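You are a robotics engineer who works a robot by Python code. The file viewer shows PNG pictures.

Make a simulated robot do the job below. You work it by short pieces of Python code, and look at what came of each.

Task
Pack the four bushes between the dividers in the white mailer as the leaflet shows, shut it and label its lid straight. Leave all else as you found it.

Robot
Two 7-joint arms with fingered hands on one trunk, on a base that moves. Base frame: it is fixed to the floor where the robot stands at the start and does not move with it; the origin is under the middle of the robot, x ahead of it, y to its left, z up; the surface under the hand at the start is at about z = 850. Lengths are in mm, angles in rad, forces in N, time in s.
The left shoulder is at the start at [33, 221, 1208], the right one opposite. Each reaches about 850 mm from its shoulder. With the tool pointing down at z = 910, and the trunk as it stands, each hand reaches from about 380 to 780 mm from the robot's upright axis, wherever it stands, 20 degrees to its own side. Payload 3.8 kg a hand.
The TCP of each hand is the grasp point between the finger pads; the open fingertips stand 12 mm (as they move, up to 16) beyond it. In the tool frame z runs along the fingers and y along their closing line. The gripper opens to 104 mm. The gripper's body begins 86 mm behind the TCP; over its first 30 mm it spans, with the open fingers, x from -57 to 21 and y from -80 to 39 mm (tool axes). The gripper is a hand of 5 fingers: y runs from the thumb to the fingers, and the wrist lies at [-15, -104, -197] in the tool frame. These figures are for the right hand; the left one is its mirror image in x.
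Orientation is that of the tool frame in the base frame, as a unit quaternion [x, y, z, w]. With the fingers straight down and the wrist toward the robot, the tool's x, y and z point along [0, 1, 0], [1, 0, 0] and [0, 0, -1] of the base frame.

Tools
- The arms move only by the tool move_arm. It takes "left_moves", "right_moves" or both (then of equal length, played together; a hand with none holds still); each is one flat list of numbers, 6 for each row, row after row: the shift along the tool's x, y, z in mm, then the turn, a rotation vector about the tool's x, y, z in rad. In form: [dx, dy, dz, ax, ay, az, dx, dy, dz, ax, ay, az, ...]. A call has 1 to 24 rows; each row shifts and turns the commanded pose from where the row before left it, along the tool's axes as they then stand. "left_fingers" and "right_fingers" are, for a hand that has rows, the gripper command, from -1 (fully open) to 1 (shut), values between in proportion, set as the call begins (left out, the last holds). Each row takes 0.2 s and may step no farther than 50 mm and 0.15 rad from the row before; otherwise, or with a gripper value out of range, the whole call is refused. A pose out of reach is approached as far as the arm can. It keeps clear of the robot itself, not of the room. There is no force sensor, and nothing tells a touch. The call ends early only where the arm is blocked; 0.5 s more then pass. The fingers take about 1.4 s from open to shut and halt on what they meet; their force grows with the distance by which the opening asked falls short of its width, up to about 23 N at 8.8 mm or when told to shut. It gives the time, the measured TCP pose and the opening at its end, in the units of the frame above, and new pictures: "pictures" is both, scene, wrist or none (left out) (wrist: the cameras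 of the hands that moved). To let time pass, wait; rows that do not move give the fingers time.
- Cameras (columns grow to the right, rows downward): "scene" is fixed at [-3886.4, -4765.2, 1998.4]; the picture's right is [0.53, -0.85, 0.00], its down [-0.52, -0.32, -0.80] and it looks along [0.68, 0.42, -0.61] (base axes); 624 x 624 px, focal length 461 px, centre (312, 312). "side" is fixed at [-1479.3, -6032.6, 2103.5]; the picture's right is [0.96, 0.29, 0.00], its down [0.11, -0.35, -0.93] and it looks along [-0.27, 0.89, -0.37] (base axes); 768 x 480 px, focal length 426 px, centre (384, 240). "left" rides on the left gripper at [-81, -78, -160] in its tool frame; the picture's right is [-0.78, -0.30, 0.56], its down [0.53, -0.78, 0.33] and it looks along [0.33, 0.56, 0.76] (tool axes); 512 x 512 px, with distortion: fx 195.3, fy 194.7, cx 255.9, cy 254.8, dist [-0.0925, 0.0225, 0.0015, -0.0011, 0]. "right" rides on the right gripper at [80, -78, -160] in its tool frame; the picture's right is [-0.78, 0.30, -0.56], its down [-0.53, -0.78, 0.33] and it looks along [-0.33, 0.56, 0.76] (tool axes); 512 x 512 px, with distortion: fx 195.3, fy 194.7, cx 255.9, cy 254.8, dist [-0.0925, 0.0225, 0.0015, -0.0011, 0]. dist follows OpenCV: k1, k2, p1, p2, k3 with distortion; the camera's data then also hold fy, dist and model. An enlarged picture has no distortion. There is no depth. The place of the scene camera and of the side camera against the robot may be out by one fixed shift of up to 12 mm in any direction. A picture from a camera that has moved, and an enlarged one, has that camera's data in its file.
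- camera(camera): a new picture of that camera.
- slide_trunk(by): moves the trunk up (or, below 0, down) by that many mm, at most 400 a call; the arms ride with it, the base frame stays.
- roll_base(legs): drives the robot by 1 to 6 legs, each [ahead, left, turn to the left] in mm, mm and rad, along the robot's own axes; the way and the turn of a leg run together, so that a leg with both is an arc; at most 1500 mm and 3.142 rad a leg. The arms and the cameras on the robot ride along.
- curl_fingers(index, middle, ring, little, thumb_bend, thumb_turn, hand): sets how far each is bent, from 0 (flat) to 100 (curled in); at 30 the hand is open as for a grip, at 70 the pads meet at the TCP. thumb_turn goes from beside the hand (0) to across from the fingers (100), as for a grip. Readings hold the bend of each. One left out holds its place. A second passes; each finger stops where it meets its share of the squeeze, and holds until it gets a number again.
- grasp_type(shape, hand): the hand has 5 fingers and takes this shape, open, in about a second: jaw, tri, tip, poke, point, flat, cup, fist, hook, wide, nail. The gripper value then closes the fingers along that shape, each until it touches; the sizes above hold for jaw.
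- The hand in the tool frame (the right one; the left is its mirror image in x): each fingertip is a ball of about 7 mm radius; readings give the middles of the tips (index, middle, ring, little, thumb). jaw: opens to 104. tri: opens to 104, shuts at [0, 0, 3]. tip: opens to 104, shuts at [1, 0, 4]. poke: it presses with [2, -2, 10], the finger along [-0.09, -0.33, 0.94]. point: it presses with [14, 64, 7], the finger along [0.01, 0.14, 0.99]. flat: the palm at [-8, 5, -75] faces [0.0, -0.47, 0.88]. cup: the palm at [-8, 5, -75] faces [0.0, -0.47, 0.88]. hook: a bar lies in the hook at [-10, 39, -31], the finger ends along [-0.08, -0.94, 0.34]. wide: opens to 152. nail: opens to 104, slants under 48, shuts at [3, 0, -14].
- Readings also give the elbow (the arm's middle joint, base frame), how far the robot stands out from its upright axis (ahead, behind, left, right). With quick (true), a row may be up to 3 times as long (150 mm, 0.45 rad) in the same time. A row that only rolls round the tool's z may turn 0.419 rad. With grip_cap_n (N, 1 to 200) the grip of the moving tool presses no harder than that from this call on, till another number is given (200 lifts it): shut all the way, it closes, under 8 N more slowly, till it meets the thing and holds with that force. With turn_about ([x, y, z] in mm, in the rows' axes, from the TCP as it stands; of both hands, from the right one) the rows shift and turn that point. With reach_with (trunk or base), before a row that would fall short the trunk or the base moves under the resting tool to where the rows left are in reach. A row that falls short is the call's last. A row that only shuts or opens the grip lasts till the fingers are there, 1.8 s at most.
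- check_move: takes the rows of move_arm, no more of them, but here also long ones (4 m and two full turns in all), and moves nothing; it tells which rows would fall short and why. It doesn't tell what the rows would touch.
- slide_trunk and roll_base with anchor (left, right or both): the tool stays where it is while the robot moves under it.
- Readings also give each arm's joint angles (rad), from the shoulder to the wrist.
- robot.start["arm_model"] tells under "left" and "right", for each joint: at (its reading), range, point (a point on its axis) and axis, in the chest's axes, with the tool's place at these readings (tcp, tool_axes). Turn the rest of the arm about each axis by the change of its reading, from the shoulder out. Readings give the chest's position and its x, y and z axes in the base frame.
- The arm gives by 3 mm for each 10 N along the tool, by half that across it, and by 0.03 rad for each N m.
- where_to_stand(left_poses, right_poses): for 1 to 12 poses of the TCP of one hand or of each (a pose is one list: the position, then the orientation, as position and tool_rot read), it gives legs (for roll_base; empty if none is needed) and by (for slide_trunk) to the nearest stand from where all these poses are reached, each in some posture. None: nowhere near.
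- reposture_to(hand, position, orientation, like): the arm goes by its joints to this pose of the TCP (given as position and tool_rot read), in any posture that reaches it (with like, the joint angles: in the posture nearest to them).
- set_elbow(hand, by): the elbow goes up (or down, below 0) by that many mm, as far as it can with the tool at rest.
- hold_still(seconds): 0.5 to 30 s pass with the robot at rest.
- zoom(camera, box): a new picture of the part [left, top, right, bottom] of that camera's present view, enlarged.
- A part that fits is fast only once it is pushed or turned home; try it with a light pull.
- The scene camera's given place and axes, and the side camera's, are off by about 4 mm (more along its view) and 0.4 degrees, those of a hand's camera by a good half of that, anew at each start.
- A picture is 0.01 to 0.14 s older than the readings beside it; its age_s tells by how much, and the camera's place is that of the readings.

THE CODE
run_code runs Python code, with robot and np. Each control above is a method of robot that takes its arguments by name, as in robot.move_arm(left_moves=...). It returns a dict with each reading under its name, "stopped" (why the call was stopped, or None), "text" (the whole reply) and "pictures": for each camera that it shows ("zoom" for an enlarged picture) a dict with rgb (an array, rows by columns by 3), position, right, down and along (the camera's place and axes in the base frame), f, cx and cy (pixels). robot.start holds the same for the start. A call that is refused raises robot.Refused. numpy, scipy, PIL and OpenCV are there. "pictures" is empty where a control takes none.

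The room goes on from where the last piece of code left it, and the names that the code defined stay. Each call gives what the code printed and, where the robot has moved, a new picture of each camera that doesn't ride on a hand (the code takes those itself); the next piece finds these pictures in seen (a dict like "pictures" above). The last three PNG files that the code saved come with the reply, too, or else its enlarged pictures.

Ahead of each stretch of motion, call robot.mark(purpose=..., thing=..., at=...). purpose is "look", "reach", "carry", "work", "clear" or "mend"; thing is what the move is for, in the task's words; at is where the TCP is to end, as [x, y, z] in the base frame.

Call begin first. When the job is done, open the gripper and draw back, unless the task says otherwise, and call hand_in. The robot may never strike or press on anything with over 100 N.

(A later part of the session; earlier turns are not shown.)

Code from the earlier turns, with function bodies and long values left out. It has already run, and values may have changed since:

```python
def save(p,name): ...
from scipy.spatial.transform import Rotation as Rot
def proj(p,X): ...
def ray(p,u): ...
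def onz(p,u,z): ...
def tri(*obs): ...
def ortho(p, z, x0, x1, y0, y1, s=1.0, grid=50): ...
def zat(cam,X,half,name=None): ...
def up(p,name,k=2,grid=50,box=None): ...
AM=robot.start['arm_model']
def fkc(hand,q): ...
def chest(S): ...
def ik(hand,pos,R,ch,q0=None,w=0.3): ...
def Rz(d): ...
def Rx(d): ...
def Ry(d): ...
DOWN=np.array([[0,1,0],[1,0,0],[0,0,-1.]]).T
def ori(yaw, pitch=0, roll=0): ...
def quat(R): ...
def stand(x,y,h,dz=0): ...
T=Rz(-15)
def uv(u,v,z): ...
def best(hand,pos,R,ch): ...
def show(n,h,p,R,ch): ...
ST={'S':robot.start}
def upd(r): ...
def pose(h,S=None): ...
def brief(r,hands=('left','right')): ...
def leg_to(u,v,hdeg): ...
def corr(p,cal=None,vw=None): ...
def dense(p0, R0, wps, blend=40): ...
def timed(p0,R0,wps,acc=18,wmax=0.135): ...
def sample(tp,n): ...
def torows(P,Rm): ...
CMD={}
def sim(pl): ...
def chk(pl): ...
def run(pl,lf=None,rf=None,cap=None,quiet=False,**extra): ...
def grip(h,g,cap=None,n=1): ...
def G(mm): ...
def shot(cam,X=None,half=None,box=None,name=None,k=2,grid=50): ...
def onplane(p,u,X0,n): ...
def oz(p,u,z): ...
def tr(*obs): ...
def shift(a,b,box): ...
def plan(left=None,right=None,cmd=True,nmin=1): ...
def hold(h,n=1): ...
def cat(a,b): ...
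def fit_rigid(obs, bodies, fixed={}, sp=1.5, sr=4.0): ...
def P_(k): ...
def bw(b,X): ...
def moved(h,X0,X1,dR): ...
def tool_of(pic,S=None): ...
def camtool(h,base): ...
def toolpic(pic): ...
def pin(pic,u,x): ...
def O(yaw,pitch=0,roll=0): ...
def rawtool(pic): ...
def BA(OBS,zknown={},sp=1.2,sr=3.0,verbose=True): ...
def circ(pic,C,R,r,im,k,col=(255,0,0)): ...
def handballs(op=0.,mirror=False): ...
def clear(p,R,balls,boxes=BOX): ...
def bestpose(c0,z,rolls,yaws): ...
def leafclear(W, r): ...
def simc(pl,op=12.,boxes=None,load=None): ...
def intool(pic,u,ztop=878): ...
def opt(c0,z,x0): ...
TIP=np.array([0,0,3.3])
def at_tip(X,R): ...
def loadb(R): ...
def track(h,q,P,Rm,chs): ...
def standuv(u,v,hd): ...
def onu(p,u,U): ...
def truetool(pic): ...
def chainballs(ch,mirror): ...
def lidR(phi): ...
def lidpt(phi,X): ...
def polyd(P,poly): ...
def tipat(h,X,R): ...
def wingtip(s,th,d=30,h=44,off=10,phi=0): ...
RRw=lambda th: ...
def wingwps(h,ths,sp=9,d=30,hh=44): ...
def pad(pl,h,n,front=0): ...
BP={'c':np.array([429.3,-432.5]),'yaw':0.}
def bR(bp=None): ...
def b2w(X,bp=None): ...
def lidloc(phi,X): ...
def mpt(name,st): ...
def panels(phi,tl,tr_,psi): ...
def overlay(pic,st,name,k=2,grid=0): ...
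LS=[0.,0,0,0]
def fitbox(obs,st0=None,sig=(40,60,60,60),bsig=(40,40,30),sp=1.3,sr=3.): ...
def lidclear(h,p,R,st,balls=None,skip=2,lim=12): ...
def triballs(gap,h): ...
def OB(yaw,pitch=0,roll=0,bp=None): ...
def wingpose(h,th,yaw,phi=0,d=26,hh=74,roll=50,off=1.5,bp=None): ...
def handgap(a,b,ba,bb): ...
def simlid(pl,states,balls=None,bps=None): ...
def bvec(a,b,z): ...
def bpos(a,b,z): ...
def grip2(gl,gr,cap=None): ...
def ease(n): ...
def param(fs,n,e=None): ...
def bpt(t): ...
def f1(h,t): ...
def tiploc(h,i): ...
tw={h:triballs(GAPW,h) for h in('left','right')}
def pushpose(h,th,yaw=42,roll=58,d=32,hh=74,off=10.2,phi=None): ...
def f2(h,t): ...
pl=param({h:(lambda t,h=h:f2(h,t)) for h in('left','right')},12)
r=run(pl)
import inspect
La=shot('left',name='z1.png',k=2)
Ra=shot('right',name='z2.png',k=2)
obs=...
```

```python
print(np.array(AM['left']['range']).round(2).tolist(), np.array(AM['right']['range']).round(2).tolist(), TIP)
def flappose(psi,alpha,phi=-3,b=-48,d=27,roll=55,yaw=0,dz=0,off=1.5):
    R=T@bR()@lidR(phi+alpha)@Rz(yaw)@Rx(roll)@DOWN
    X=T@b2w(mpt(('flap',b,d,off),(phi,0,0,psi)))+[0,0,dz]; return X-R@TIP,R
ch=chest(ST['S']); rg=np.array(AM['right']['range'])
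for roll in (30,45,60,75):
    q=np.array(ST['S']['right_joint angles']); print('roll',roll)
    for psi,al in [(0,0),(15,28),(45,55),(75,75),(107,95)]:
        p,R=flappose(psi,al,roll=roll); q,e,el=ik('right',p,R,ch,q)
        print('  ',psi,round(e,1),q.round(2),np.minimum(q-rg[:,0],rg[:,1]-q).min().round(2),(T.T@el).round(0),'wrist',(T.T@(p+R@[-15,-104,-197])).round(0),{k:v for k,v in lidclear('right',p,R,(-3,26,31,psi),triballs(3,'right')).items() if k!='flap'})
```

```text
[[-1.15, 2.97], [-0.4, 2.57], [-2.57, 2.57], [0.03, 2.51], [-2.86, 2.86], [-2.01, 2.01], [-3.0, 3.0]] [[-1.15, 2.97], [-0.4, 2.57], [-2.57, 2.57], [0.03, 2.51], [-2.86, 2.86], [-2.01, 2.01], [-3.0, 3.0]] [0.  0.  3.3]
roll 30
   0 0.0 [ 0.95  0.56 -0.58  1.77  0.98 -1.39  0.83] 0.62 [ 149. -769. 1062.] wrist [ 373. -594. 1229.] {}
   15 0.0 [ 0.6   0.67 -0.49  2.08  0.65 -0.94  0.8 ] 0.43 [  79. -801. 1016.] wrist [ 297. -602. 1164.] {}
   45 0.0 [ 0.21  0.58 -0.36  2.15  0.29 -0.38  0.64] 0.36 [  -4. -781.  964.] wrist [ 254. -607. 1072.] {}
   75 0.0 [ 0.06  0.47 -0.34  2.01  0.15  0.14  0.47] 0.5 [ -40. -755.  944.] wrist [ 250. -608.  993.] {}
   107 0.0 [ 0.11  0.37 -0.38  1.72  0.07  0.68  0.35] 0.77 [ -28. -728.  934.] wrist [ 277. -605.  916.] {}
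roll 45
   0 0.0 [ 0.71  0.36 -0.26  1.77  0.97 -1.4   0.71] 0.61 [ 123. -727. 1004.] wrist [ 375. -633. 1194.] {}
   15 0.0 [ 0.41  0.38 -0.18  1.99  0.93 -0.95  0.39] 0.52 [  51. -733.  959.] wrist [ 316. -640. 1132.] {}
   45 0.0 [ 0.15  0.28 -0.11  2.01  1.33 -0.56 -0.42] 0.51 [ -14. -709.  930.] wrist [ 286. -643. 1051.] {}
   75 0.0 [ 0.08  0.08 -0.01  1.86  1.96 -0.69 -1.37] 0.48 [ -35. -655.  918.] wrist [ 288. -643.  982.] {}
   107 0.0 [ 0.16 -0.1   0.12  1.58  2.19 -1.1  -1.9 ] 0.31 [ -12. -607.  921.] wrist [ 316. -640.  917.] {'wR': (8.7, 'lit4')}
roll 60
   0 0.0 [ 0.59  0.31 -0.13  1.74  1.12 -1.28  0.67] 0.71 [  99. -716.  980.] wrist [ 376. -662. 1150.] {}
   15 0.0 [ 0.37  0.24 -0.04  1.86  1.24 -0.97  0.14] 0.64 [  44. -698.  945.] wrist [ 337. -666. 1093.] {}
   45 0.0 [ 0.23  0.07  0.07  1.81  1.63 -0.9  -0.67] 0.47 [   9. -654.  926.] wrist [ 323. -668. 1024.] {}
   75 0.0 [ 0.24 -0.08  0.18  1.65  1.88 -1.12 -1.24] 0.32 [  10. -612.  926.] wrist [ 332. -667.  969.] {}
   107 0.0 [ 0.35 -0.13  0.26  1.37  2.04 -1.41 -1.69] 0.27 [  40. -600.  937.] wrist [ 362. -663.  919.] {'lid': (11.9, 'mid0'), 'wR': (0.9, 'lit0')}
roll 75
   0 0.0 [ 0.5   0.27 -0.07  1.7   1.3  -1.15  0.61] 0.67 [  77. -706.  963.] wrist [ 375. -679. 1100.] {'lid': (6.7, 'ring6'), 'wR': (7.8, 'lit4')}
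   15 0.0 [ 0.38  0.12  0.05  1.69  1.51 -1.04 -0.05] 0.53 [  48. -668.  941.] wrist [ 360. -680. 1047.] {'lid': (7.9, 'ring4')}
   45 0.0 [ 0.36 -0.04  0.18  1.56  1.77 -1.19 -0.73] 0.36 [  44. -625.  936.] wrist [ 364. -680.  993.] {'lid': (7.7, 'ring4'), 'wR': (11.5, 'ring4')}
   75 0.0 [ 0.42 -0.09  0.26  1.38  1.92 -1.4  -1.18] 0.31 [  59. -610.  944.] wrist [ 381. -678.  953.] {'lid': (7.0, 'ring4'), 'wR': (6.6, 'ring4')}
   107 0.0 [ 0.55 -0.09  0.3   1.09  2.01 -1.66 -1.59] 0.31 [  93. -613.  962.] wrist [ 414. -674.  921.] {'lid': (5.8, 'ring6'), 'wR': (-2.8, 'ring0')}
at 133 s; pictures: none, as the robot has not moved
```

```python
FTIP={'left':np.array([-14.,106,-20]),'right':np.array([14.,106,-20])}; FDIR=np.array([0,.85,.53]); FDIR/=np.linalg.norm(FDIR)
def fingR(h,gam,c,tw=0,bp=None):
    s=1 if h=='left' else -1; f=FDIR; n=np.array([0,-f[2],f[1]]); Mt=np.c_[f,n,np.cross(f,n)]
    Mw=np.c_[[1,0,0],[0,-s,0],np.cross([1,0,0],[0,-s,0])].astype(float)
    return T@bR(bp)@Ry(gam)@Rz(-s*c)@Rx(s*tw)@Mw@Mt.T
def fingpose(h,Xb,gam,c,tw=0,bp=None):
    R=fingR(h,gam,c,tw,bp); return T@b2w(Xb,bp)-R@FTIP[h],R
BPT={'c':np.array([425.,-431.]),'yaw':0.}
for h in('left','right'):
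    s=1 if h=='left' else -1; rg=np.array(AM[h]['range'])
    for tw in (0,20):
        q=np.array(ST['S'][h+'_joint angles']); print(h,'tw',tw)
        for nm,Xb,gam,c,bp in [('ready',(45,s*140,992),30,5,BP),('sq',(40,s*88,992),30,10,BPT),('sq2',(40,s*88,992),30,30,BPT),('low',(-24,s*88,927),35,30,BPT),('low45',(-24,s*88,927),45,30,BPT)]:
            p,R=fingpose(h,Xb,gam,c,tw,bp); q,e,el=ik(h,p,R,ch,q)
            print('  ',nm,round(e,1),q.round(2),np.minimum(q-rg[:,0],rg[:,1]-q).min().round(2),'el',(T.T@el).round(0),'wr',(T.T@(p+R@[15*s,-104,-197])).round(0),'cam',(T.T@(p+R@[-81*s,-78,-160])).round(0),'tcp',(T.T@p).round(0),'rot from now',round(np.degrees(Rot.from_matrix(R@CMD[h][1].T).magnitude())))
```

```text
left tw 0
   ready 0.0 [ 0.14  0.71 -0.54  2.49  0.13 -1.06  2.41] 0.03 el [-32. -10. 980.] wr [ 156. -252. 1101.] cam [ 240. -264. 1164.] tcp [ 334. -362. 1023.] rot from now 31
   sq 0.0 [ 0.37  0.65 -0.6   2.25  0.42 -0.91  2.22] 0.26 el [ 21. -25. 984.] wr [ 225. -257. 1097.] cam [ 305. -282. 1162.] tcp [ 379. -401. 1025.] rot from now 36
   sq2 0.0 [ 0.26  0.73 -0.37  2.11  1.28 -0.71  1.51] 0.41 el [ -6.  -2. 993.] wr [ 264. -173. 1075.] cam [ 335. -209. 1144.] tcp [ 367. -367. 1033.] rot from now 53
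   low 0.0 [ 0.01  0.82 -0.36  2.21  1.25 -0.6   1.51] 0.3 el [ -60.   18. 1001.] wr [ 208. -173. 1027.] cam [ 285. -209. 1090.] tcp [ 307. -367.  976.] rot from now 54
   low45 0.0 [ 0.13  0.82 -0.37  2.21  1.27 -0.77  1.72] 0.31 el [ -35.   18. 1004.] wr [ 228. -173. 1059.] cam [ 315. -209. 1108.] tcp [ 317. -367.  992.] rot from now 58
left tw 20
   ready 0.0 [ 0.3   0.87 -0.62  2.49  0.3  -1.14  2.19] 0.03 el [  -5.   23. 1018.] wr [ 163. -244. 1113.] cam [ 243. -288. 1168.] tcp [ 322. -354. 1001.] rot from now 19
   sq 0.0 [ 0.5   0.76 -0.68  2.24  0.55 -0.98  1.95] 0.27 el [  40.   -1. 1013.] wr [ 233. -250. 1110.] cam [ 303. -306. 1166.] tcp [ 369. -392. 1004.] rot from now 28
   sq2 0.0 [ 0.36  0.82 -0.44  2.08  1.31 -0.78  1.24] 0.43 el [  10.   17. 1016.] wr [ 274. -167. 1086.] cam [ 326. -230. 1153.] tcp [ 359. -359. 1009.] rot from now 47
   low 0.0 [ 0.11  0.92 -0.43  2.19  1.28 -0.66  1.25] 0.32 el [ -41.   36. 1023.] wr [ 219. -167. 1037.] cam [ 277. -230. 1100.] tcp [ 297. -359.  953.] rot from now 49
   low45 0.0 [ 0.24  0.91 -0.44  2.17  1.35 -0.84  1.41] 0.34 el [ -17.   34. 1026.] wr [ 241. -167. 1067.] cam [ 309. -230. 1119.] tcp [ 303. -359.  971.] rot from now 52
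right tw 0
   ready 0.0 [-0.06  0.44 -0.02  2.38  0.74 -1.06  1.61] 0.13 el [ -71. -756.  943.] wr [ 200. -655. 1101.] cam [ 280. -625. 1164.] tcp [ 350. -509. 1023.] rot from now 32
   sq 0.0 [ 0.07  0.3  -0.19  2.29  0.55 -1.08  1.7 ] 0.22 el [ -37. -713.  928.] wr [ 225. -605. 1097.] cam [ 305. -580. 1162.] tcp [ 379. -461. 1025.] rot from now 34
   sq2 0.0 [ 0.09  0.31  0.05  2.11  1.21 -1.16  1.24] 0.4 el [ -32. -722.  932.] wr [ 264. -689. 1075.] cam [ 335. -653. 1144.] tcp [ 367. -495. 1033.] rot from now 50
   low 0.0 [-0.18  0.29  0.09  2.21  1.23 -1.13  1.17] 0.3 el [-107. -718.  932.] wr [ 208. -689. 1027.] cam [ 285. -653. 1090.] tcp [ 307. -495.  976.] rot from now 51
   low45 0.0 [-0.06  0.33  0.07  2.21  1.2  -1.27  1.43] 0.3 el [ -74. -730.  932.] wr [ 228. -689. 1059.] cam [ 315. -653. 1108.] tcp [ 317. -495.  992.] rot from now 56
right tw 20
   ready 0.0 [-0.    0.57 -0.04  2.37  0.79 -1.15  1.39] 0.15 el [ -54. -790.  962.] wr [ 209. -661. 1113.] cam [ 277. -601. 1168.] tcp [ 340. -519. 1001.] rot from now 24
   sq 0.0 [ 0.15  0.44 -0.22  2.28  0.61 -1.17  1.48] 0.23 el [ -17. -749.  944.] wr [ 233. -612. 1110.] cam [ 303. -556. 1166.] tcp [ 369. -470. 1004.] rot from now 24
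   sq2 0.0 [ 0.14  0.42  0.01  2.08  1.22 -1.21  0.99] 0.43 el [ -18. -751.  945.] wr [ 274. -695. 1086.] cam [ 326. -632. 1153.] tcp [ 359. -503. 1009.] rot from now 43
   low 0.0 [-0.13  0.41  0.06  2.19  1.22 -1.17  0.93] 0.32 el [ -91. -750.  942.] wr [ 219. -695. 1037.] cam [ 277. -632. 1100.] tcp [ 297. -503.  953.] rot from now 44
   low45 0.0 [-0.01  0.45  0.04  2.17  1.23 -1.32  1.16] 0.34 el [ -58. -760.  945.] wr [ 241. -695. 1067.] cam [ 309. -632. 1119.] tcp [ 303. -503.  971.] rot from now 49
at 133 s; pictures: none, as the robot has not moved
```

```python
pL,RL=CMD['left']; pR,RR=CMD['right']
def slerp(R0,R1,t): return Rot.from_rotvec(t*Rot.from_matrix(R1@R0.T).as_rotvec()).as_matrix()@R0
rdyL=fingpose('left',(40,152,992),35,15)
fp=flappose(0,8,phi=-1,b=-38,roll=30)
pl=plan(left=[(pL+bvec(16,22,2),RL,22),(pL+bvec(10,62,12),slerp(RL,rdyL[1],.3),30),(rdyL[0],rdyL[1],35)],
        right=[(pR+bvec(16,-4,14),slerp(RR,fp[1],.15),20),(fp[0]+bvec(-2,-8,-8),slerp(RR,fp[1],.85),25),(fp[0],fp[1],15)])
tb={h:triballs(50,h) for h in('left','right')}
for h in pl:
    for p,R in zip(*pl[h]): print(h,(bR().T@(T.T@p-np.r_[BP['c'],0])).round(0),lidclear(h,p,R,(-2,26,31,0),tb[h]))
simlid(pl,(-2,26,31,0),tb)
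```

```text
left [ 48.  50. 986.] {'lid': (-4.0, 'mid0'), 'wL': (-8.4, 'mid13')}
left [ 54.  58. 987.] {'lid': (2.3, 'mid0'), 'wL': (-8.8, 'ring9')}
left [ 61.  77. 990.] {'wL': (-9.2, 'ring7')}
left [ 58. 100. 996.] {'wL': (11.9, 'ring6')}
left [  40.  108. 1004.] {'wL': (8.5, 'mid0')}
left [  15.  108. 1013.] {'wL': (-5.1, 'idx0')}
left [ -13.  105. 1023.] {}
left [ -36.  103. 1032.] {}
left [ -46.  102. 1035.] {}
right [ 41. -58. 986.] {'lid': (-6.9, 'idx0'), 'wR': (-7.5, 'mid1')}
right [ 49. -60. 993.] {'lid': (-1.3, 'mid0'), 'wR': (-5.2, 'ring9')}
right [  56.  -60. 1005.] {'lid': (4.8, 'mid0'), 'wR': (-8.2, 'ring8')}
right [  59.  -58. 1015.] {'lid': (8.9, 'mid0'), 'wR': (-8.3, 'ring8')}
right [  61.  -55. 1026.] {'wR': (3.3, 'ring7')}
right [  62.  -52. 1036.] {'lid': (11.9, 'ring7')}
right [  64.  -49. 1046.] {'flap': (7.7, 'ring7')}
right [  65.  -45. 1055.] {'flap': (3.4, 'ring6')}
right [  66.  -40. 1061.] {'flap': (3.6, 'ring6')}
left rows 8 ik err 0.0 margin 0.02 j 4 elbow low [ 60. -56. 982.] end [ -46.   46. 1036.] [ 0.07  0.97 -0.33  2.49  0.58 -0.83  2.36]
right rows 8 ik err 0.0 margin 0.34 j 4 elbow low [  16. -740.  948.] end [ 127. -772. 1036.] [ 0.81  0.56 -0.53  1.92  0.84 -1.28  0.82]
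left near: {'lid': (-4.0, 'mid0', 0), 'wL': (-9.2, 'ring7', 2)}
right near: {'lid': (-6.9, 'idx0', 0), 'wR': (-8.3, 'ring8', 3), 'flap': (3.4, 'ring6', 7)}
hand gap 47.2
at 133 s; pictures: none, as the robot has not moved
```

```python
for h,w in(('left','wL'),('right','wR')):
    p,R=pose(h); b=tb[h]; W=b[:,:3]@(T.T@R).T+T.T@p
    o,e1,e2,nn,poly=panels(*LS)[w]; D=W-o
    for nm,ii in(('idx',0),('thb',15),('mid',30),('ring',45),('lit',60)):
        print(h,nm,[(int(D[i]@e1),int(D[i]@e2),int(D[i]@nn)) for i in(ii,ii+4,ii+9,ii+14)])
    print(lidclear(h,p,R,LS,b), 'toolz',(bR().T@T.T@R[:,2]).round(2))
La2=shot('left',box=[330,290,470,430],name='z1.png',k=1,grid=0); Ra2=shot('right',box=[40,310,180,450],name='z2.png',k=1,grid=0)
```

```text
left idx [(-24, 80, 9), (-12, 88, 15), (7, 100, 21), (36, 125, 2)]
left thb [(-32, 81, -54), (-19, 94, -67), (8, 115, -74), (47, 143, -77)]
left mid [(-14, 66, 6), (-4, 71, 16), (13, 80, 23), (46, 108, 1)]
left ring [(28, 89, -40), (16, 77, -32), (20, 72, -5), (58, 96, -4)]
left lit [(41, 84, -46), (31, 72, -36), (39, 69, -15), (71, 85, -14)]
{'lid': (2.0, 'mid0'), 'wL': (-6.4, 'mid13')} toolz [ 0.49 -0.67 -0.56]
right idx [(-8, 84, 8), (3, 91, 14), (22, 104, 20), (52, 129, 3)]
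right thb [(-14, 84, -55), (-1, 96, -68), (26, 118, -74), (65, 147, -77)]
right mid [(1, 70, 5), (11, 74, 16), (29, 84, 24), (62, 112, 2)]
right ring [(45, 93, -40), (34, 81, -31), (37, 76, -5), (74, 100, -2)]
right lit [(59, 87, -45), (49, 75, -35), (56, 73, -14), (87, 89, -12)]
{'lid': (-2.6, 'mid0'), 'wR': (-4.6, 'ring9')} toolz [ 0.58  0.6  -0.56]
at 133 s; pictures: z1.png, z2.png
```

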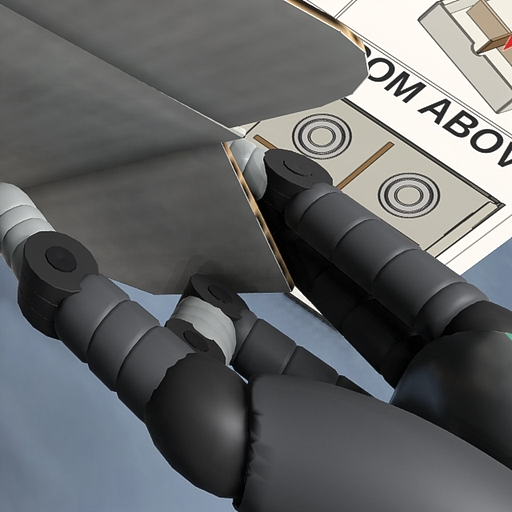

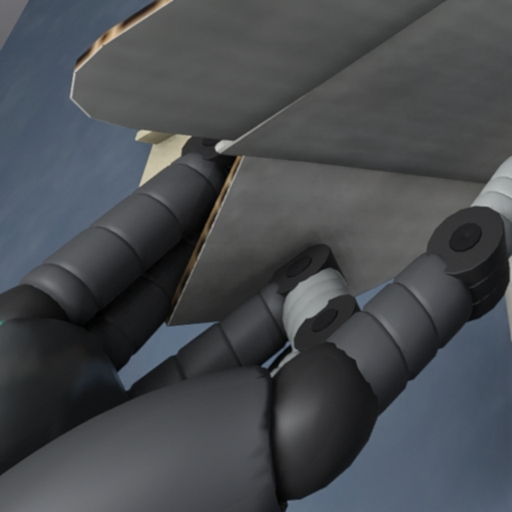

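```python
c0=uv(BP['c'][0],BP['c'][1],0); dy=-BP['yaw']
def carry(h,t,du=60.,dv=-1.):
    p,R=CMD[h]; Q=Rz(dy*t); return c0+Q@(p-c0)+T@np.array([du*t,dv*t,2*t]),Q@R
pl=param({h:(lambda t,h=h:carry(h,t)) for h in('left','right')},7)
sim(pl)
robot.mark(purpose='mend',thing='white mailer',at=pl['right'][0][-1].round(0).tolist())
run(pl,quiet=True)
La=shot('left',name='z1.png',k=2); Ra=shot('right',name='z2.png',k=2)
```

```text
left rows 7 ik err 0.0 margin 0.38 j 4 elbow low [ 63. -63. 980.] end [ 94. -70. 998.] [ 0.67  0.49 -0.81  1.91  0.05 -1.11  2.02]
right rows 7 ik err 0.0 margin 0.32 j 4 elbow low [  10. -726.  941.] end [  40. -703.  944.] [ 0.36  0.29 -0.45  2.02 -0.11 -1.17  1.75]
left rows 7 err uvz [-2.5 -1.  -0.8] rot err deg [-0.31  0.42 -0.02]
right rows 7 err uvz [ 1.3  0.2 -0. ] rot err deg [ 0.19 -0.08  0.16]
at 136 s; pictures: scene, side, z1.png, z2.png
```

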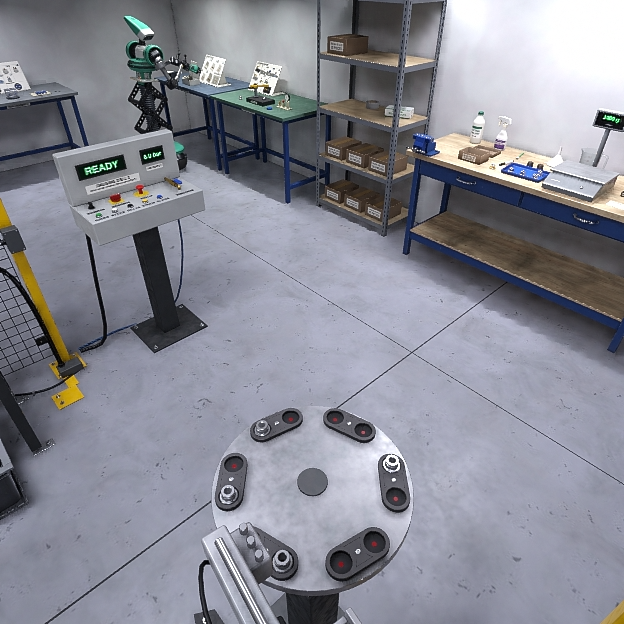

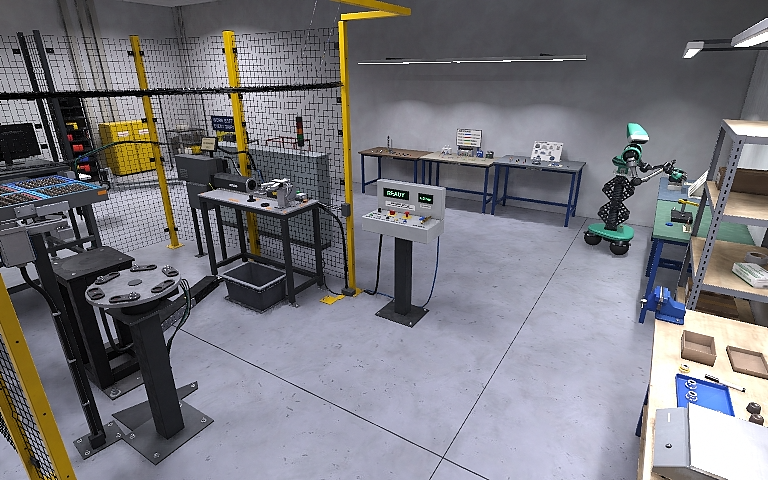

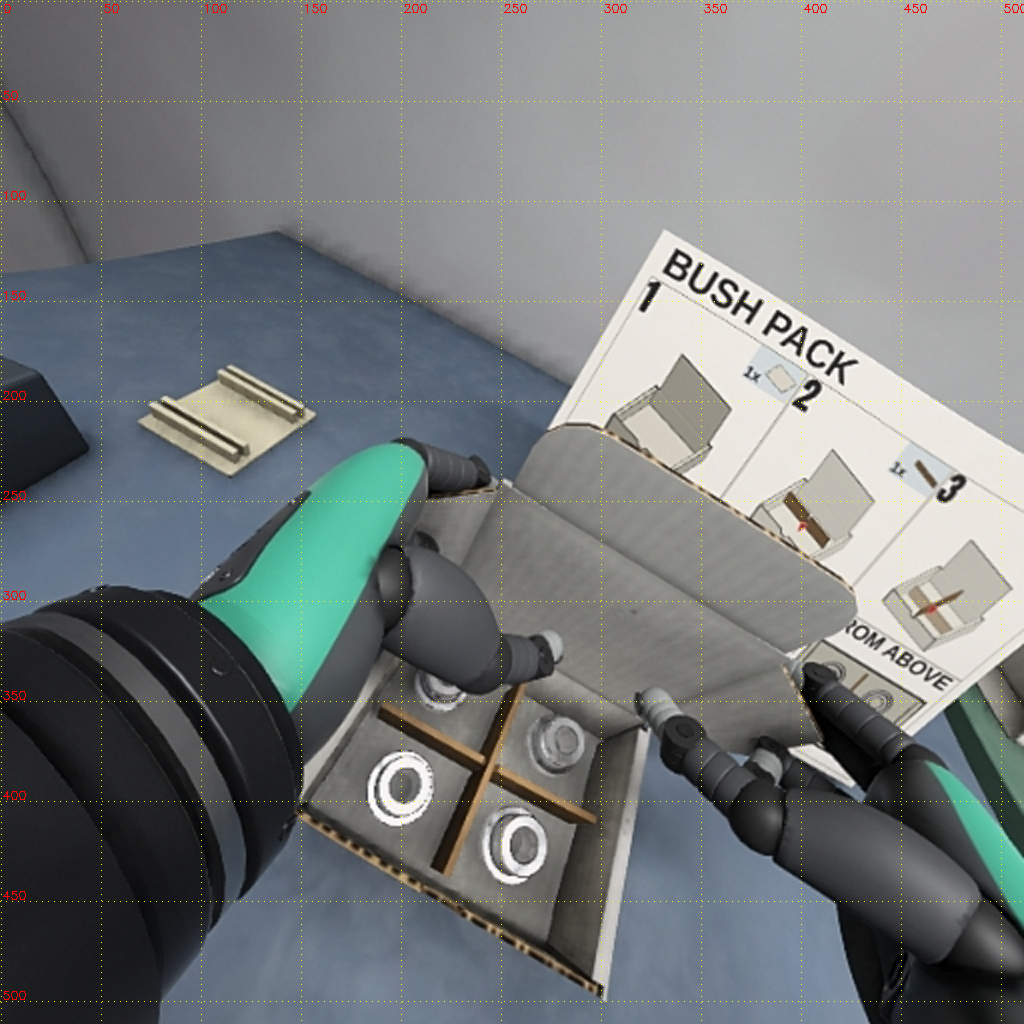

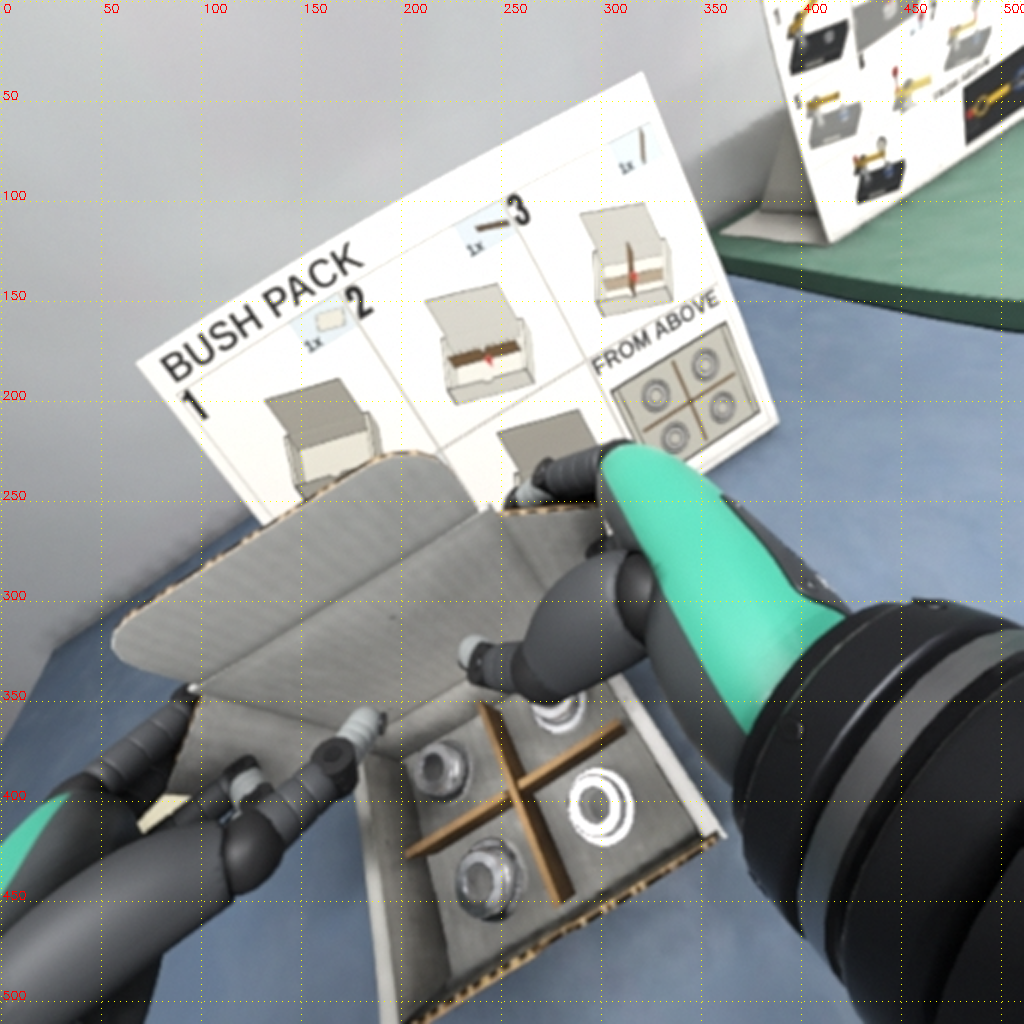

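```python
BP.update(c=np.array([420.,-432.]),yaw=0.); LS[:]=[-5,28,35,0]
obs=[(La,(302.5,500),'oFR'),(La,(146,404),'oFL'),(La,(322,362),'oBR'),(La,(393,324),('lid',-78,124)),(La,(253,240),('lid',78,124)),(La,(410,370),('wR',43,102)),
     (Ra,(364,417),'oFR'),(Ra,(97,344),('lid',78,124)),(Ra,(245,252),('lid',-78,124)),(Ra,(83,394),('wL',43,102))]
fitbox(obs)
overlay(La,LS,'z1.png',grid=0); overlay(Ra,LS,'z2.png',grid=0)
Sd=shot('side',X=uv(430,-430,950),half=40,name='z3.png',k=1,grid=0)
```

```text
res [1.7 4.3 2.3 1.2 0.9 0.1 0.1 0.3 0.8 1.4]
box [ 421.7 -427.4   -2.6] phi,wL,wR,flap [-4.9 30.1 27.2 -0. ] [[0.5, -0.5, -5.7, 0.1, 1.6, -0.3], [-1.1, -1.7, -1.0, 0.3, -1.4, 0.6]]
at 136 s; pictures: z1.png, z2.png, z3.png
```

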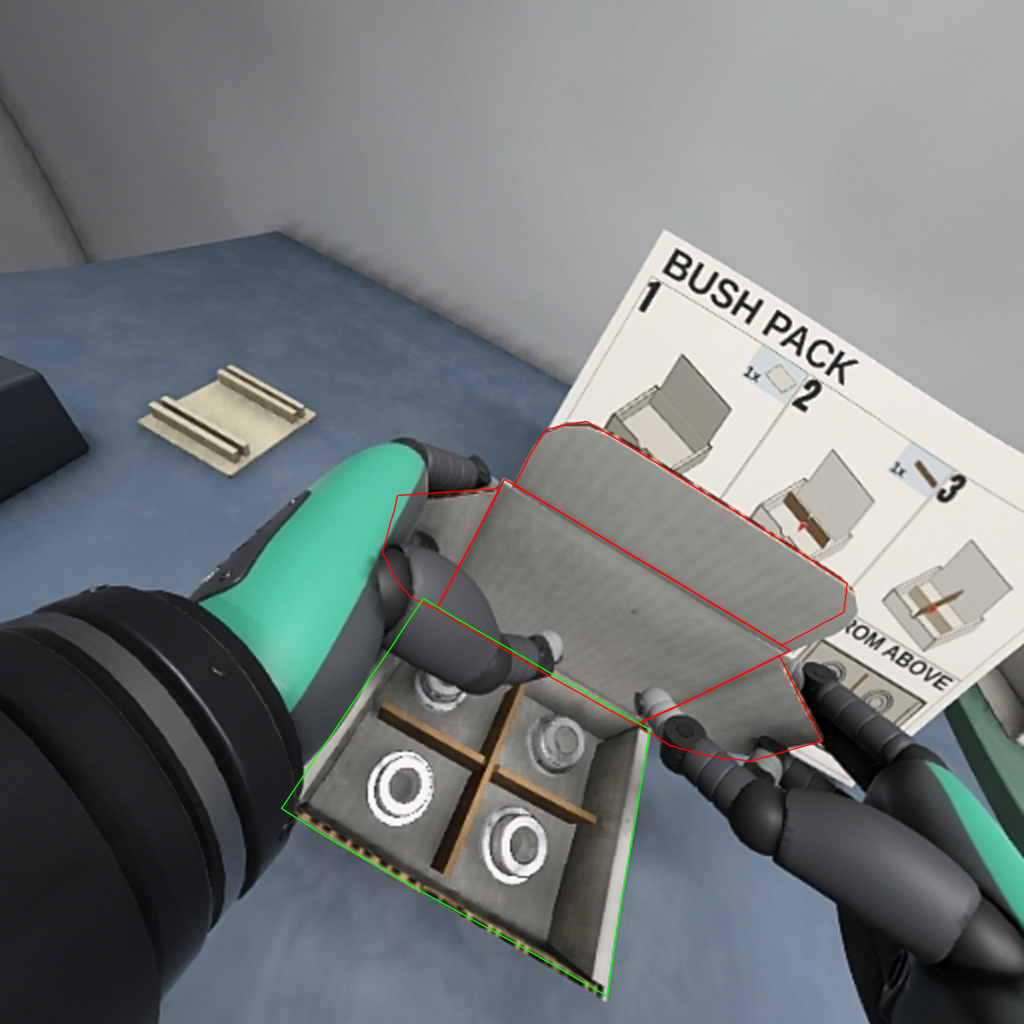

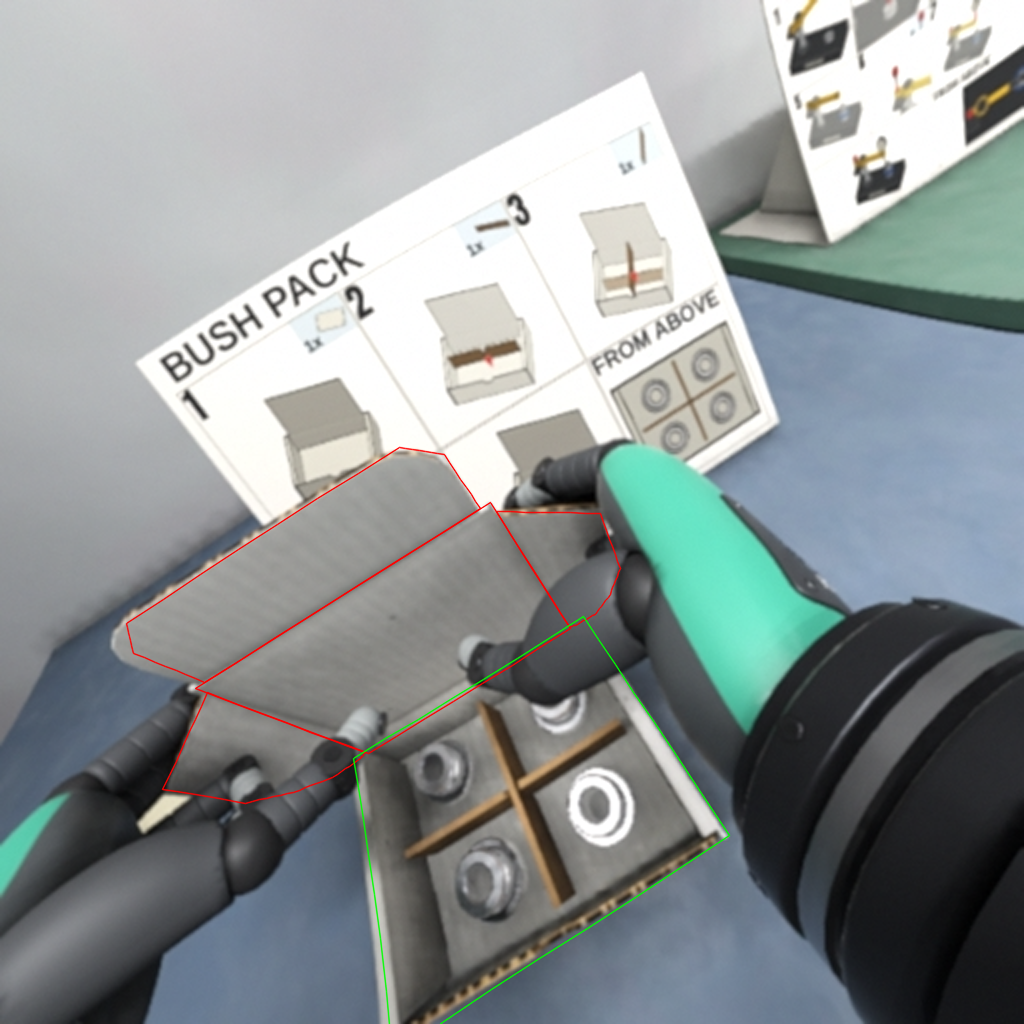

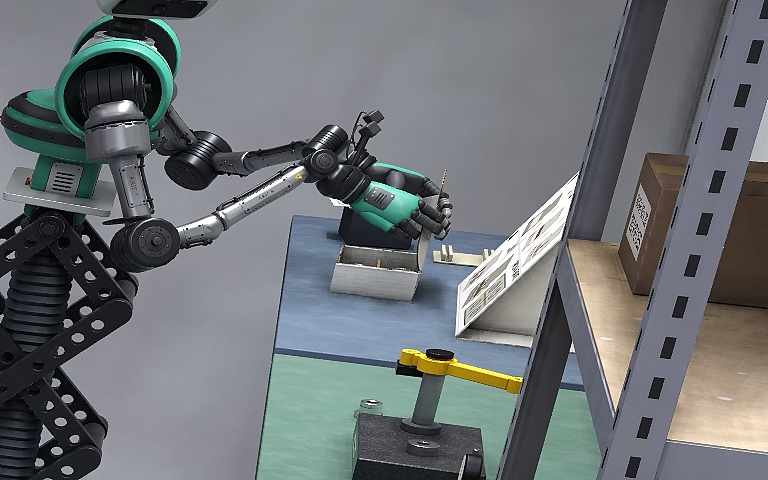

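```python
BP.update(c=np.array([422.,-429.]),yaw=-1.5)
pL,RL=CMD['left']; pR,RR=CMD['right']
eL=bvec(-np.sin(np.radians(28)),np.cos(np.radians(28)),0); eR=bvec(-np.sin(np.radians(32)),-np.cos(np.radians(32)),0); UP=np.array([0,0,1.])
rdyL=fingpose('left',(38,150,992),33,10)
fp=flappose(0,8,phi=-3,b=-50,roll=30)
pl=plan(left=[(pL+eL*60+UP*10,RL,25),(pL+eL*90+UP*22,slerp(RL,rdyL[1],.4),30),(rdyL[0],rdyL[1],25)],
        right=[(pR+eR*22+UP*22,RR,18),(fp[0]+bvec(-3,-22,-6),slerp(RR,fp[1],.8),25),(fp[0],fp[1],15)])
for h in pl:
    for p,R in zip(*pl[h]): print(h,(bR().T@(T.T@p-np.r_[BP['c'],0])).round(0),lidclear(h,p,R,(-4,27,32,0),tb[h]))
simlid(pl,(-4,27,32,0),tb)
for psi,al in [(0,8),(15,33),(45,55),(75,75),(107,95)]:
    p,R=flappose(psi,al,b=-50,roll=30); b=triballs(3,'right').copy(); b[[*range(0,5),*range(15,20),*range(30,35)],3]=-50
    print(psi,lidclear('right',p,R,(-3,26,31,psi),b))
```

```text
left [ 62.  48. 988.] {'lid': (7.6, 'mid0'), 'wL': (-8.9, 'ring9')}
left [ 58.  57. 990.] {'lid': (2.8, 'mid0'), 'wL': (-8.6, 'ring9')}
left [ 48.  76. 993.] {'lid': (6.4, 'idx0'), 'wL': (-1.4, 'ring9')}
left [ 38.  95. 997.] {'wL': (0.5, 'mid0')}
left [  27.  114. 1004.] {'wL': (4.3, 'idx0')}
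left [  17.  120. 1010.] {'wL': (9.7, 'idx0')}
left [   0.  116. 1016.] {}
left [ -19.  107. 1022.] {}
left [ -37.   97. 1027.] {}
left [ -46.   92. 1030.] {}
right [ 58. -60. 988.] {'lid': (3.6, 'mid0'), 'wR': (-10.0, 'ring9')}
right [ 54. -67. 996.] {'lid': (4.8, 'idx0'), 'wR': (-10.0, 'ring9')}
right [  50.  -75. 1010.] {'lid': (7.0, 'idx0'), 'wR': (-2.1, 'ring9')}
right [  53.  -77. 1020.] {'lid': (7.2, 'idx0'), 'wR': (0.6, 'ring8'), 'flap': (11.8, 'idx0')}
right [  56.  -77. 1029.] {'lid': (8.8, 'idx0'), 'wR': (9.4, 'mid0'), 'flap': (10.8, 'idx0')}
right [  60.  -76. 1037.] {'flap': (11.8, 'idx0')}
right [  64.  -74. 1045.] {}
right [  68.  -70. 1052.] {}
right [  71.  -61. 1058.] {}
right [  72.  -52. 1061.] {}
left rows 9 ik err 0.0 margin 0.24 j 4 elbow low [ 91. -62. 996.] end [   1.   32. 1028.] [ 0.33  0.9  -0.46  2.28  0.74 -0.81  2.15]
right rows 9 ik err 0.0 margin 0.42 j 4 elbow low [  40. -709.  943.] end [ 144. -751. 1037.] [ 0.87  0.48 -0.5   1.78  0.74 -1.33  0.85]
left near: {'lid': (2.8, 'mid0', 1), 'wL': (-8.9, 'ring9', 0)}
right near: {'lid': (3.6, 'mid0', 0), 'wR': (-10.0, 'ring9', 0), 'flap': (10.8, 'idx0', 4)}
hand gap 47.2
0 {'flap': (0.2, 'idx5')}
15 {'flap': (-2.6, 'idx5')}
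45 {'flap': (-0.4, 'idx5')}
75 {'flap': (2.5, 'idx5')}
107 {'flap': (4.6, 'thb5')}
at 136 s; pictures: none, as the robot has not moved
```

```python
fp=flappose(0,5,phi=-3,b=-50,roll=30)
pl=plan(left=[(pL+eL*62+UP*10+bvec(4,0,0),RL,25),(pL+eL*92+UP*22+bvec(4,0,0),slerp(RL,rdyL[1],.4),30),(rdyL[0],rdyL[1],25)],
        right=[(pR+eR*25+UP*22+bvec(1,0,0),RR,18),(fp[0]+bvec(-3,-25,-6),slerp(RR,fp[1],.8),25),(fp[0],fp[1],15)])
robot.mark(purpose='reach',thing='front flap of the mailer lid',at=fp[0].round(0).tolist())
run(pl,quiet=True)
La=shot('left',name='z1.png',k=2); Ra=shot('right',name='z2.png',k=2)
```

```text
left rows 9 err uvz [-1.6  0.5 -3. ] rot err deg [0.11 0.26 0.03]
right rows 9 err uvz [-0.3  2.3 -0.1] rot err deg [ 0.2  -0.08  0.11]
at 138 s; pictures: scene, side, z1.png, z2.png
```

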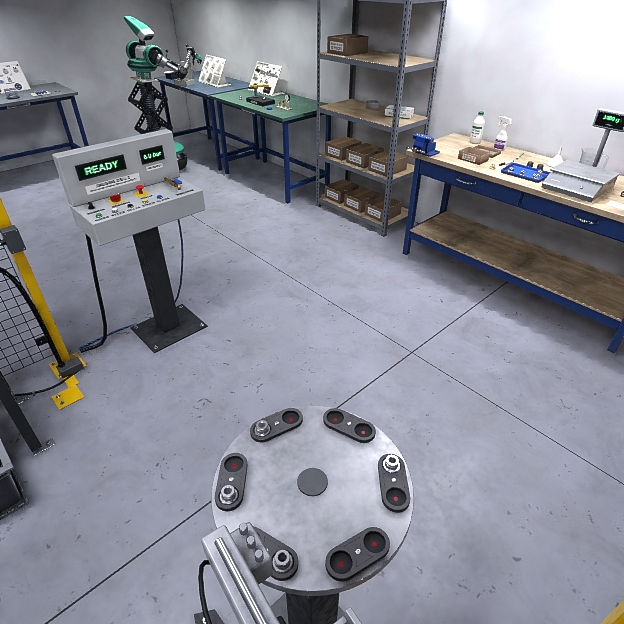

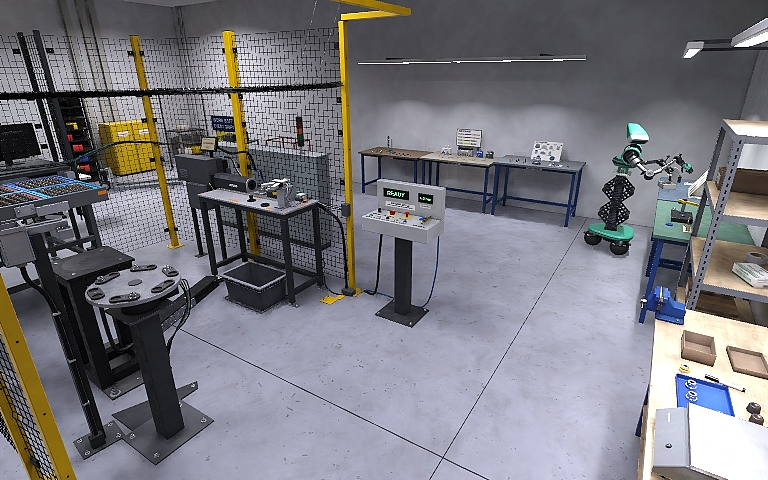

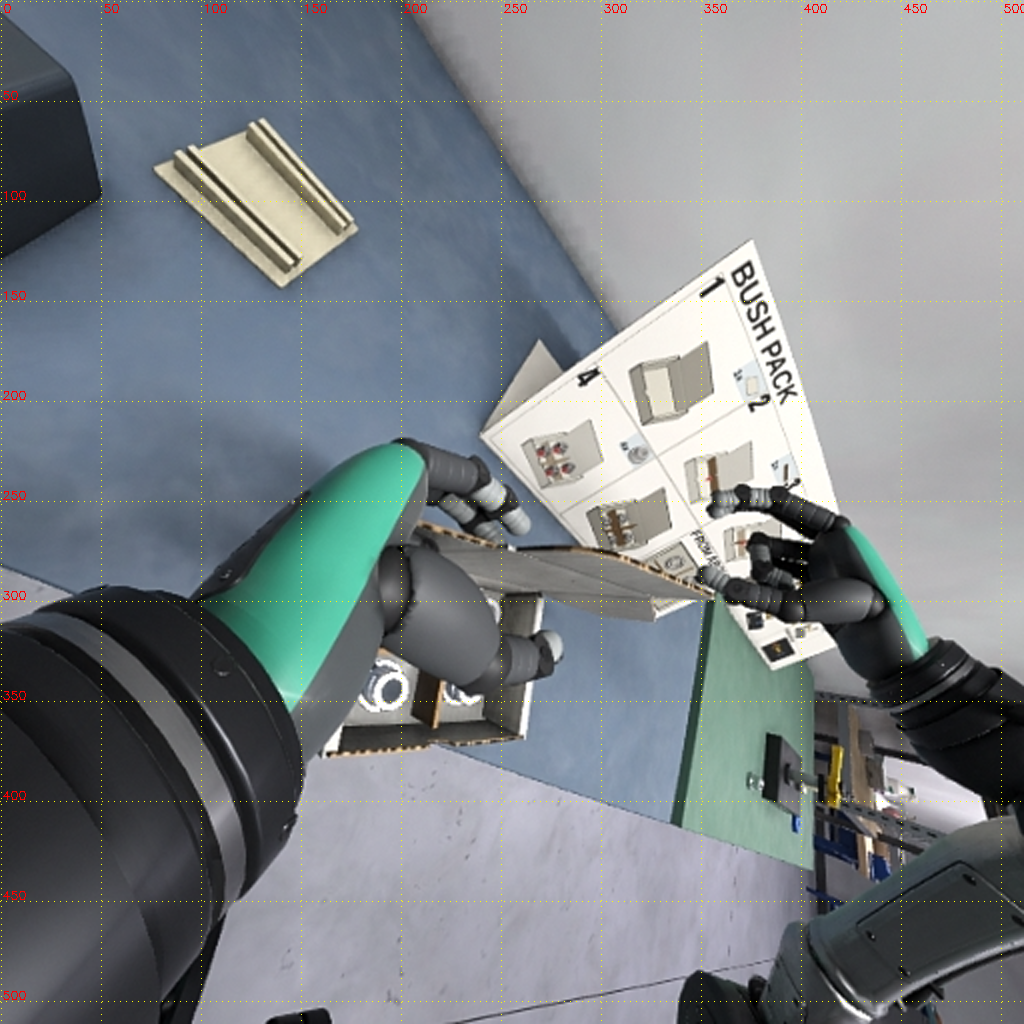

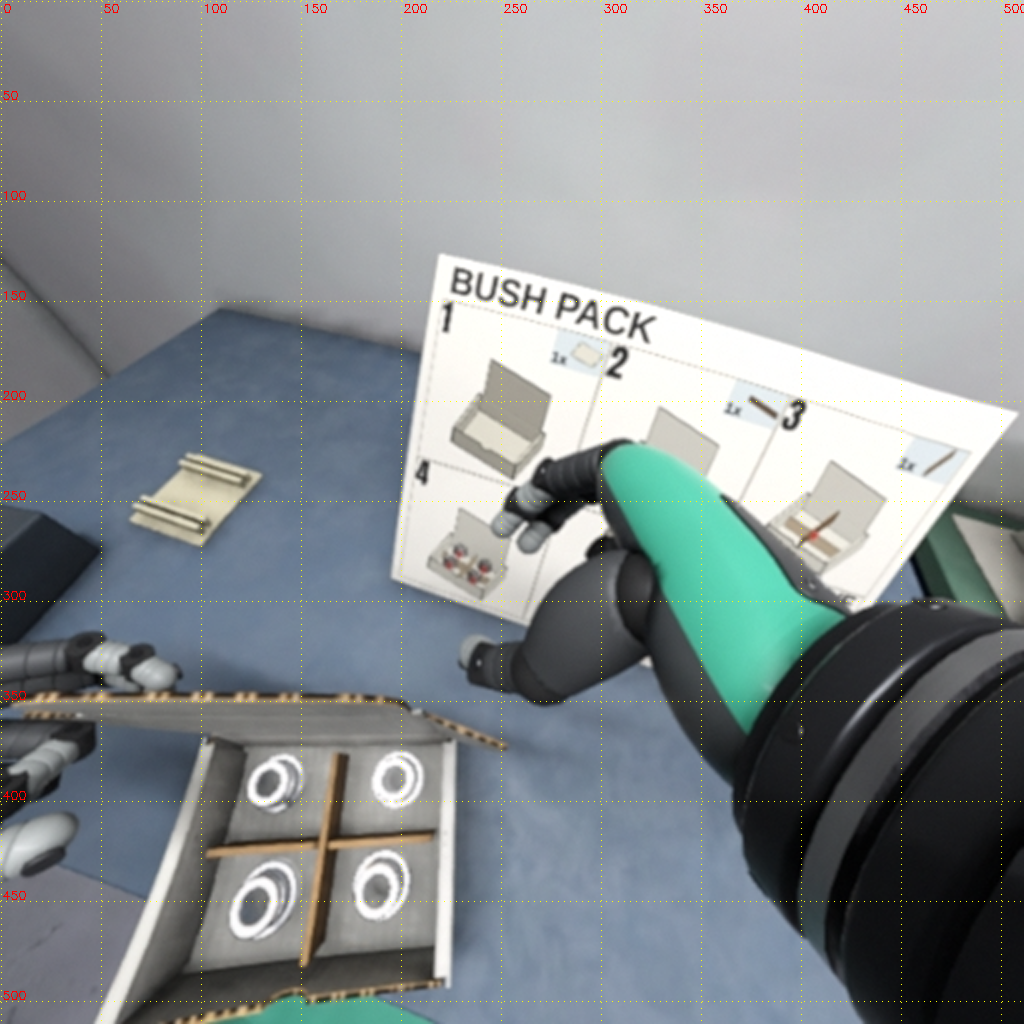

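```python
for px,n in[((223.5,494),'oFR'),((227,370),'oBR'),((102,369),'oBL')]: print(n,oz(Ra,px,906.5))
for px,n in[((263,369),'oFR'),((271,297),'oBR'),((162,378),'oFL')]: print(n,oz(La,px,906.5))
Ra2=shot('right',box=[0,290,140,430],name='z1.png',k=2,grid=0)
Sd=shot('side',X=uv(380,-380,930),half=36,name='z2.png',k=1,grid=0)
Sc=shot('scene',X=uv(380,-380,930),half=36,name='z3.png',k=1,grid=0)
print(ST['S']['left_fingertips'],ST['S']['left_bend'],ST['S']['left_finger_gap'])
```

```text
oFR [ 311.5 -514.5  906.5]
oBR [ 434.4 -474.2  906.5]
oBL [ 380.3 -302.4  906.5]
oFR [ 314.4 -511.8  906.5]
oBR [ 436.  -469.5  906.5]
oFL [ 259.1 -343.   906.5]
[[-8.1, 31.6, 4.9], [8.7, 30.8, 3.7], [25.3, -6.8, -54.5], [36.6, -7.9, -62.1], [0.2, -33.1, 3.0]] [51.0, 52.0, 95.0, 96.0, 51.0, 100.0] 49.7
at 138 s; pictures: z1.png, z2.png, z3.png
```

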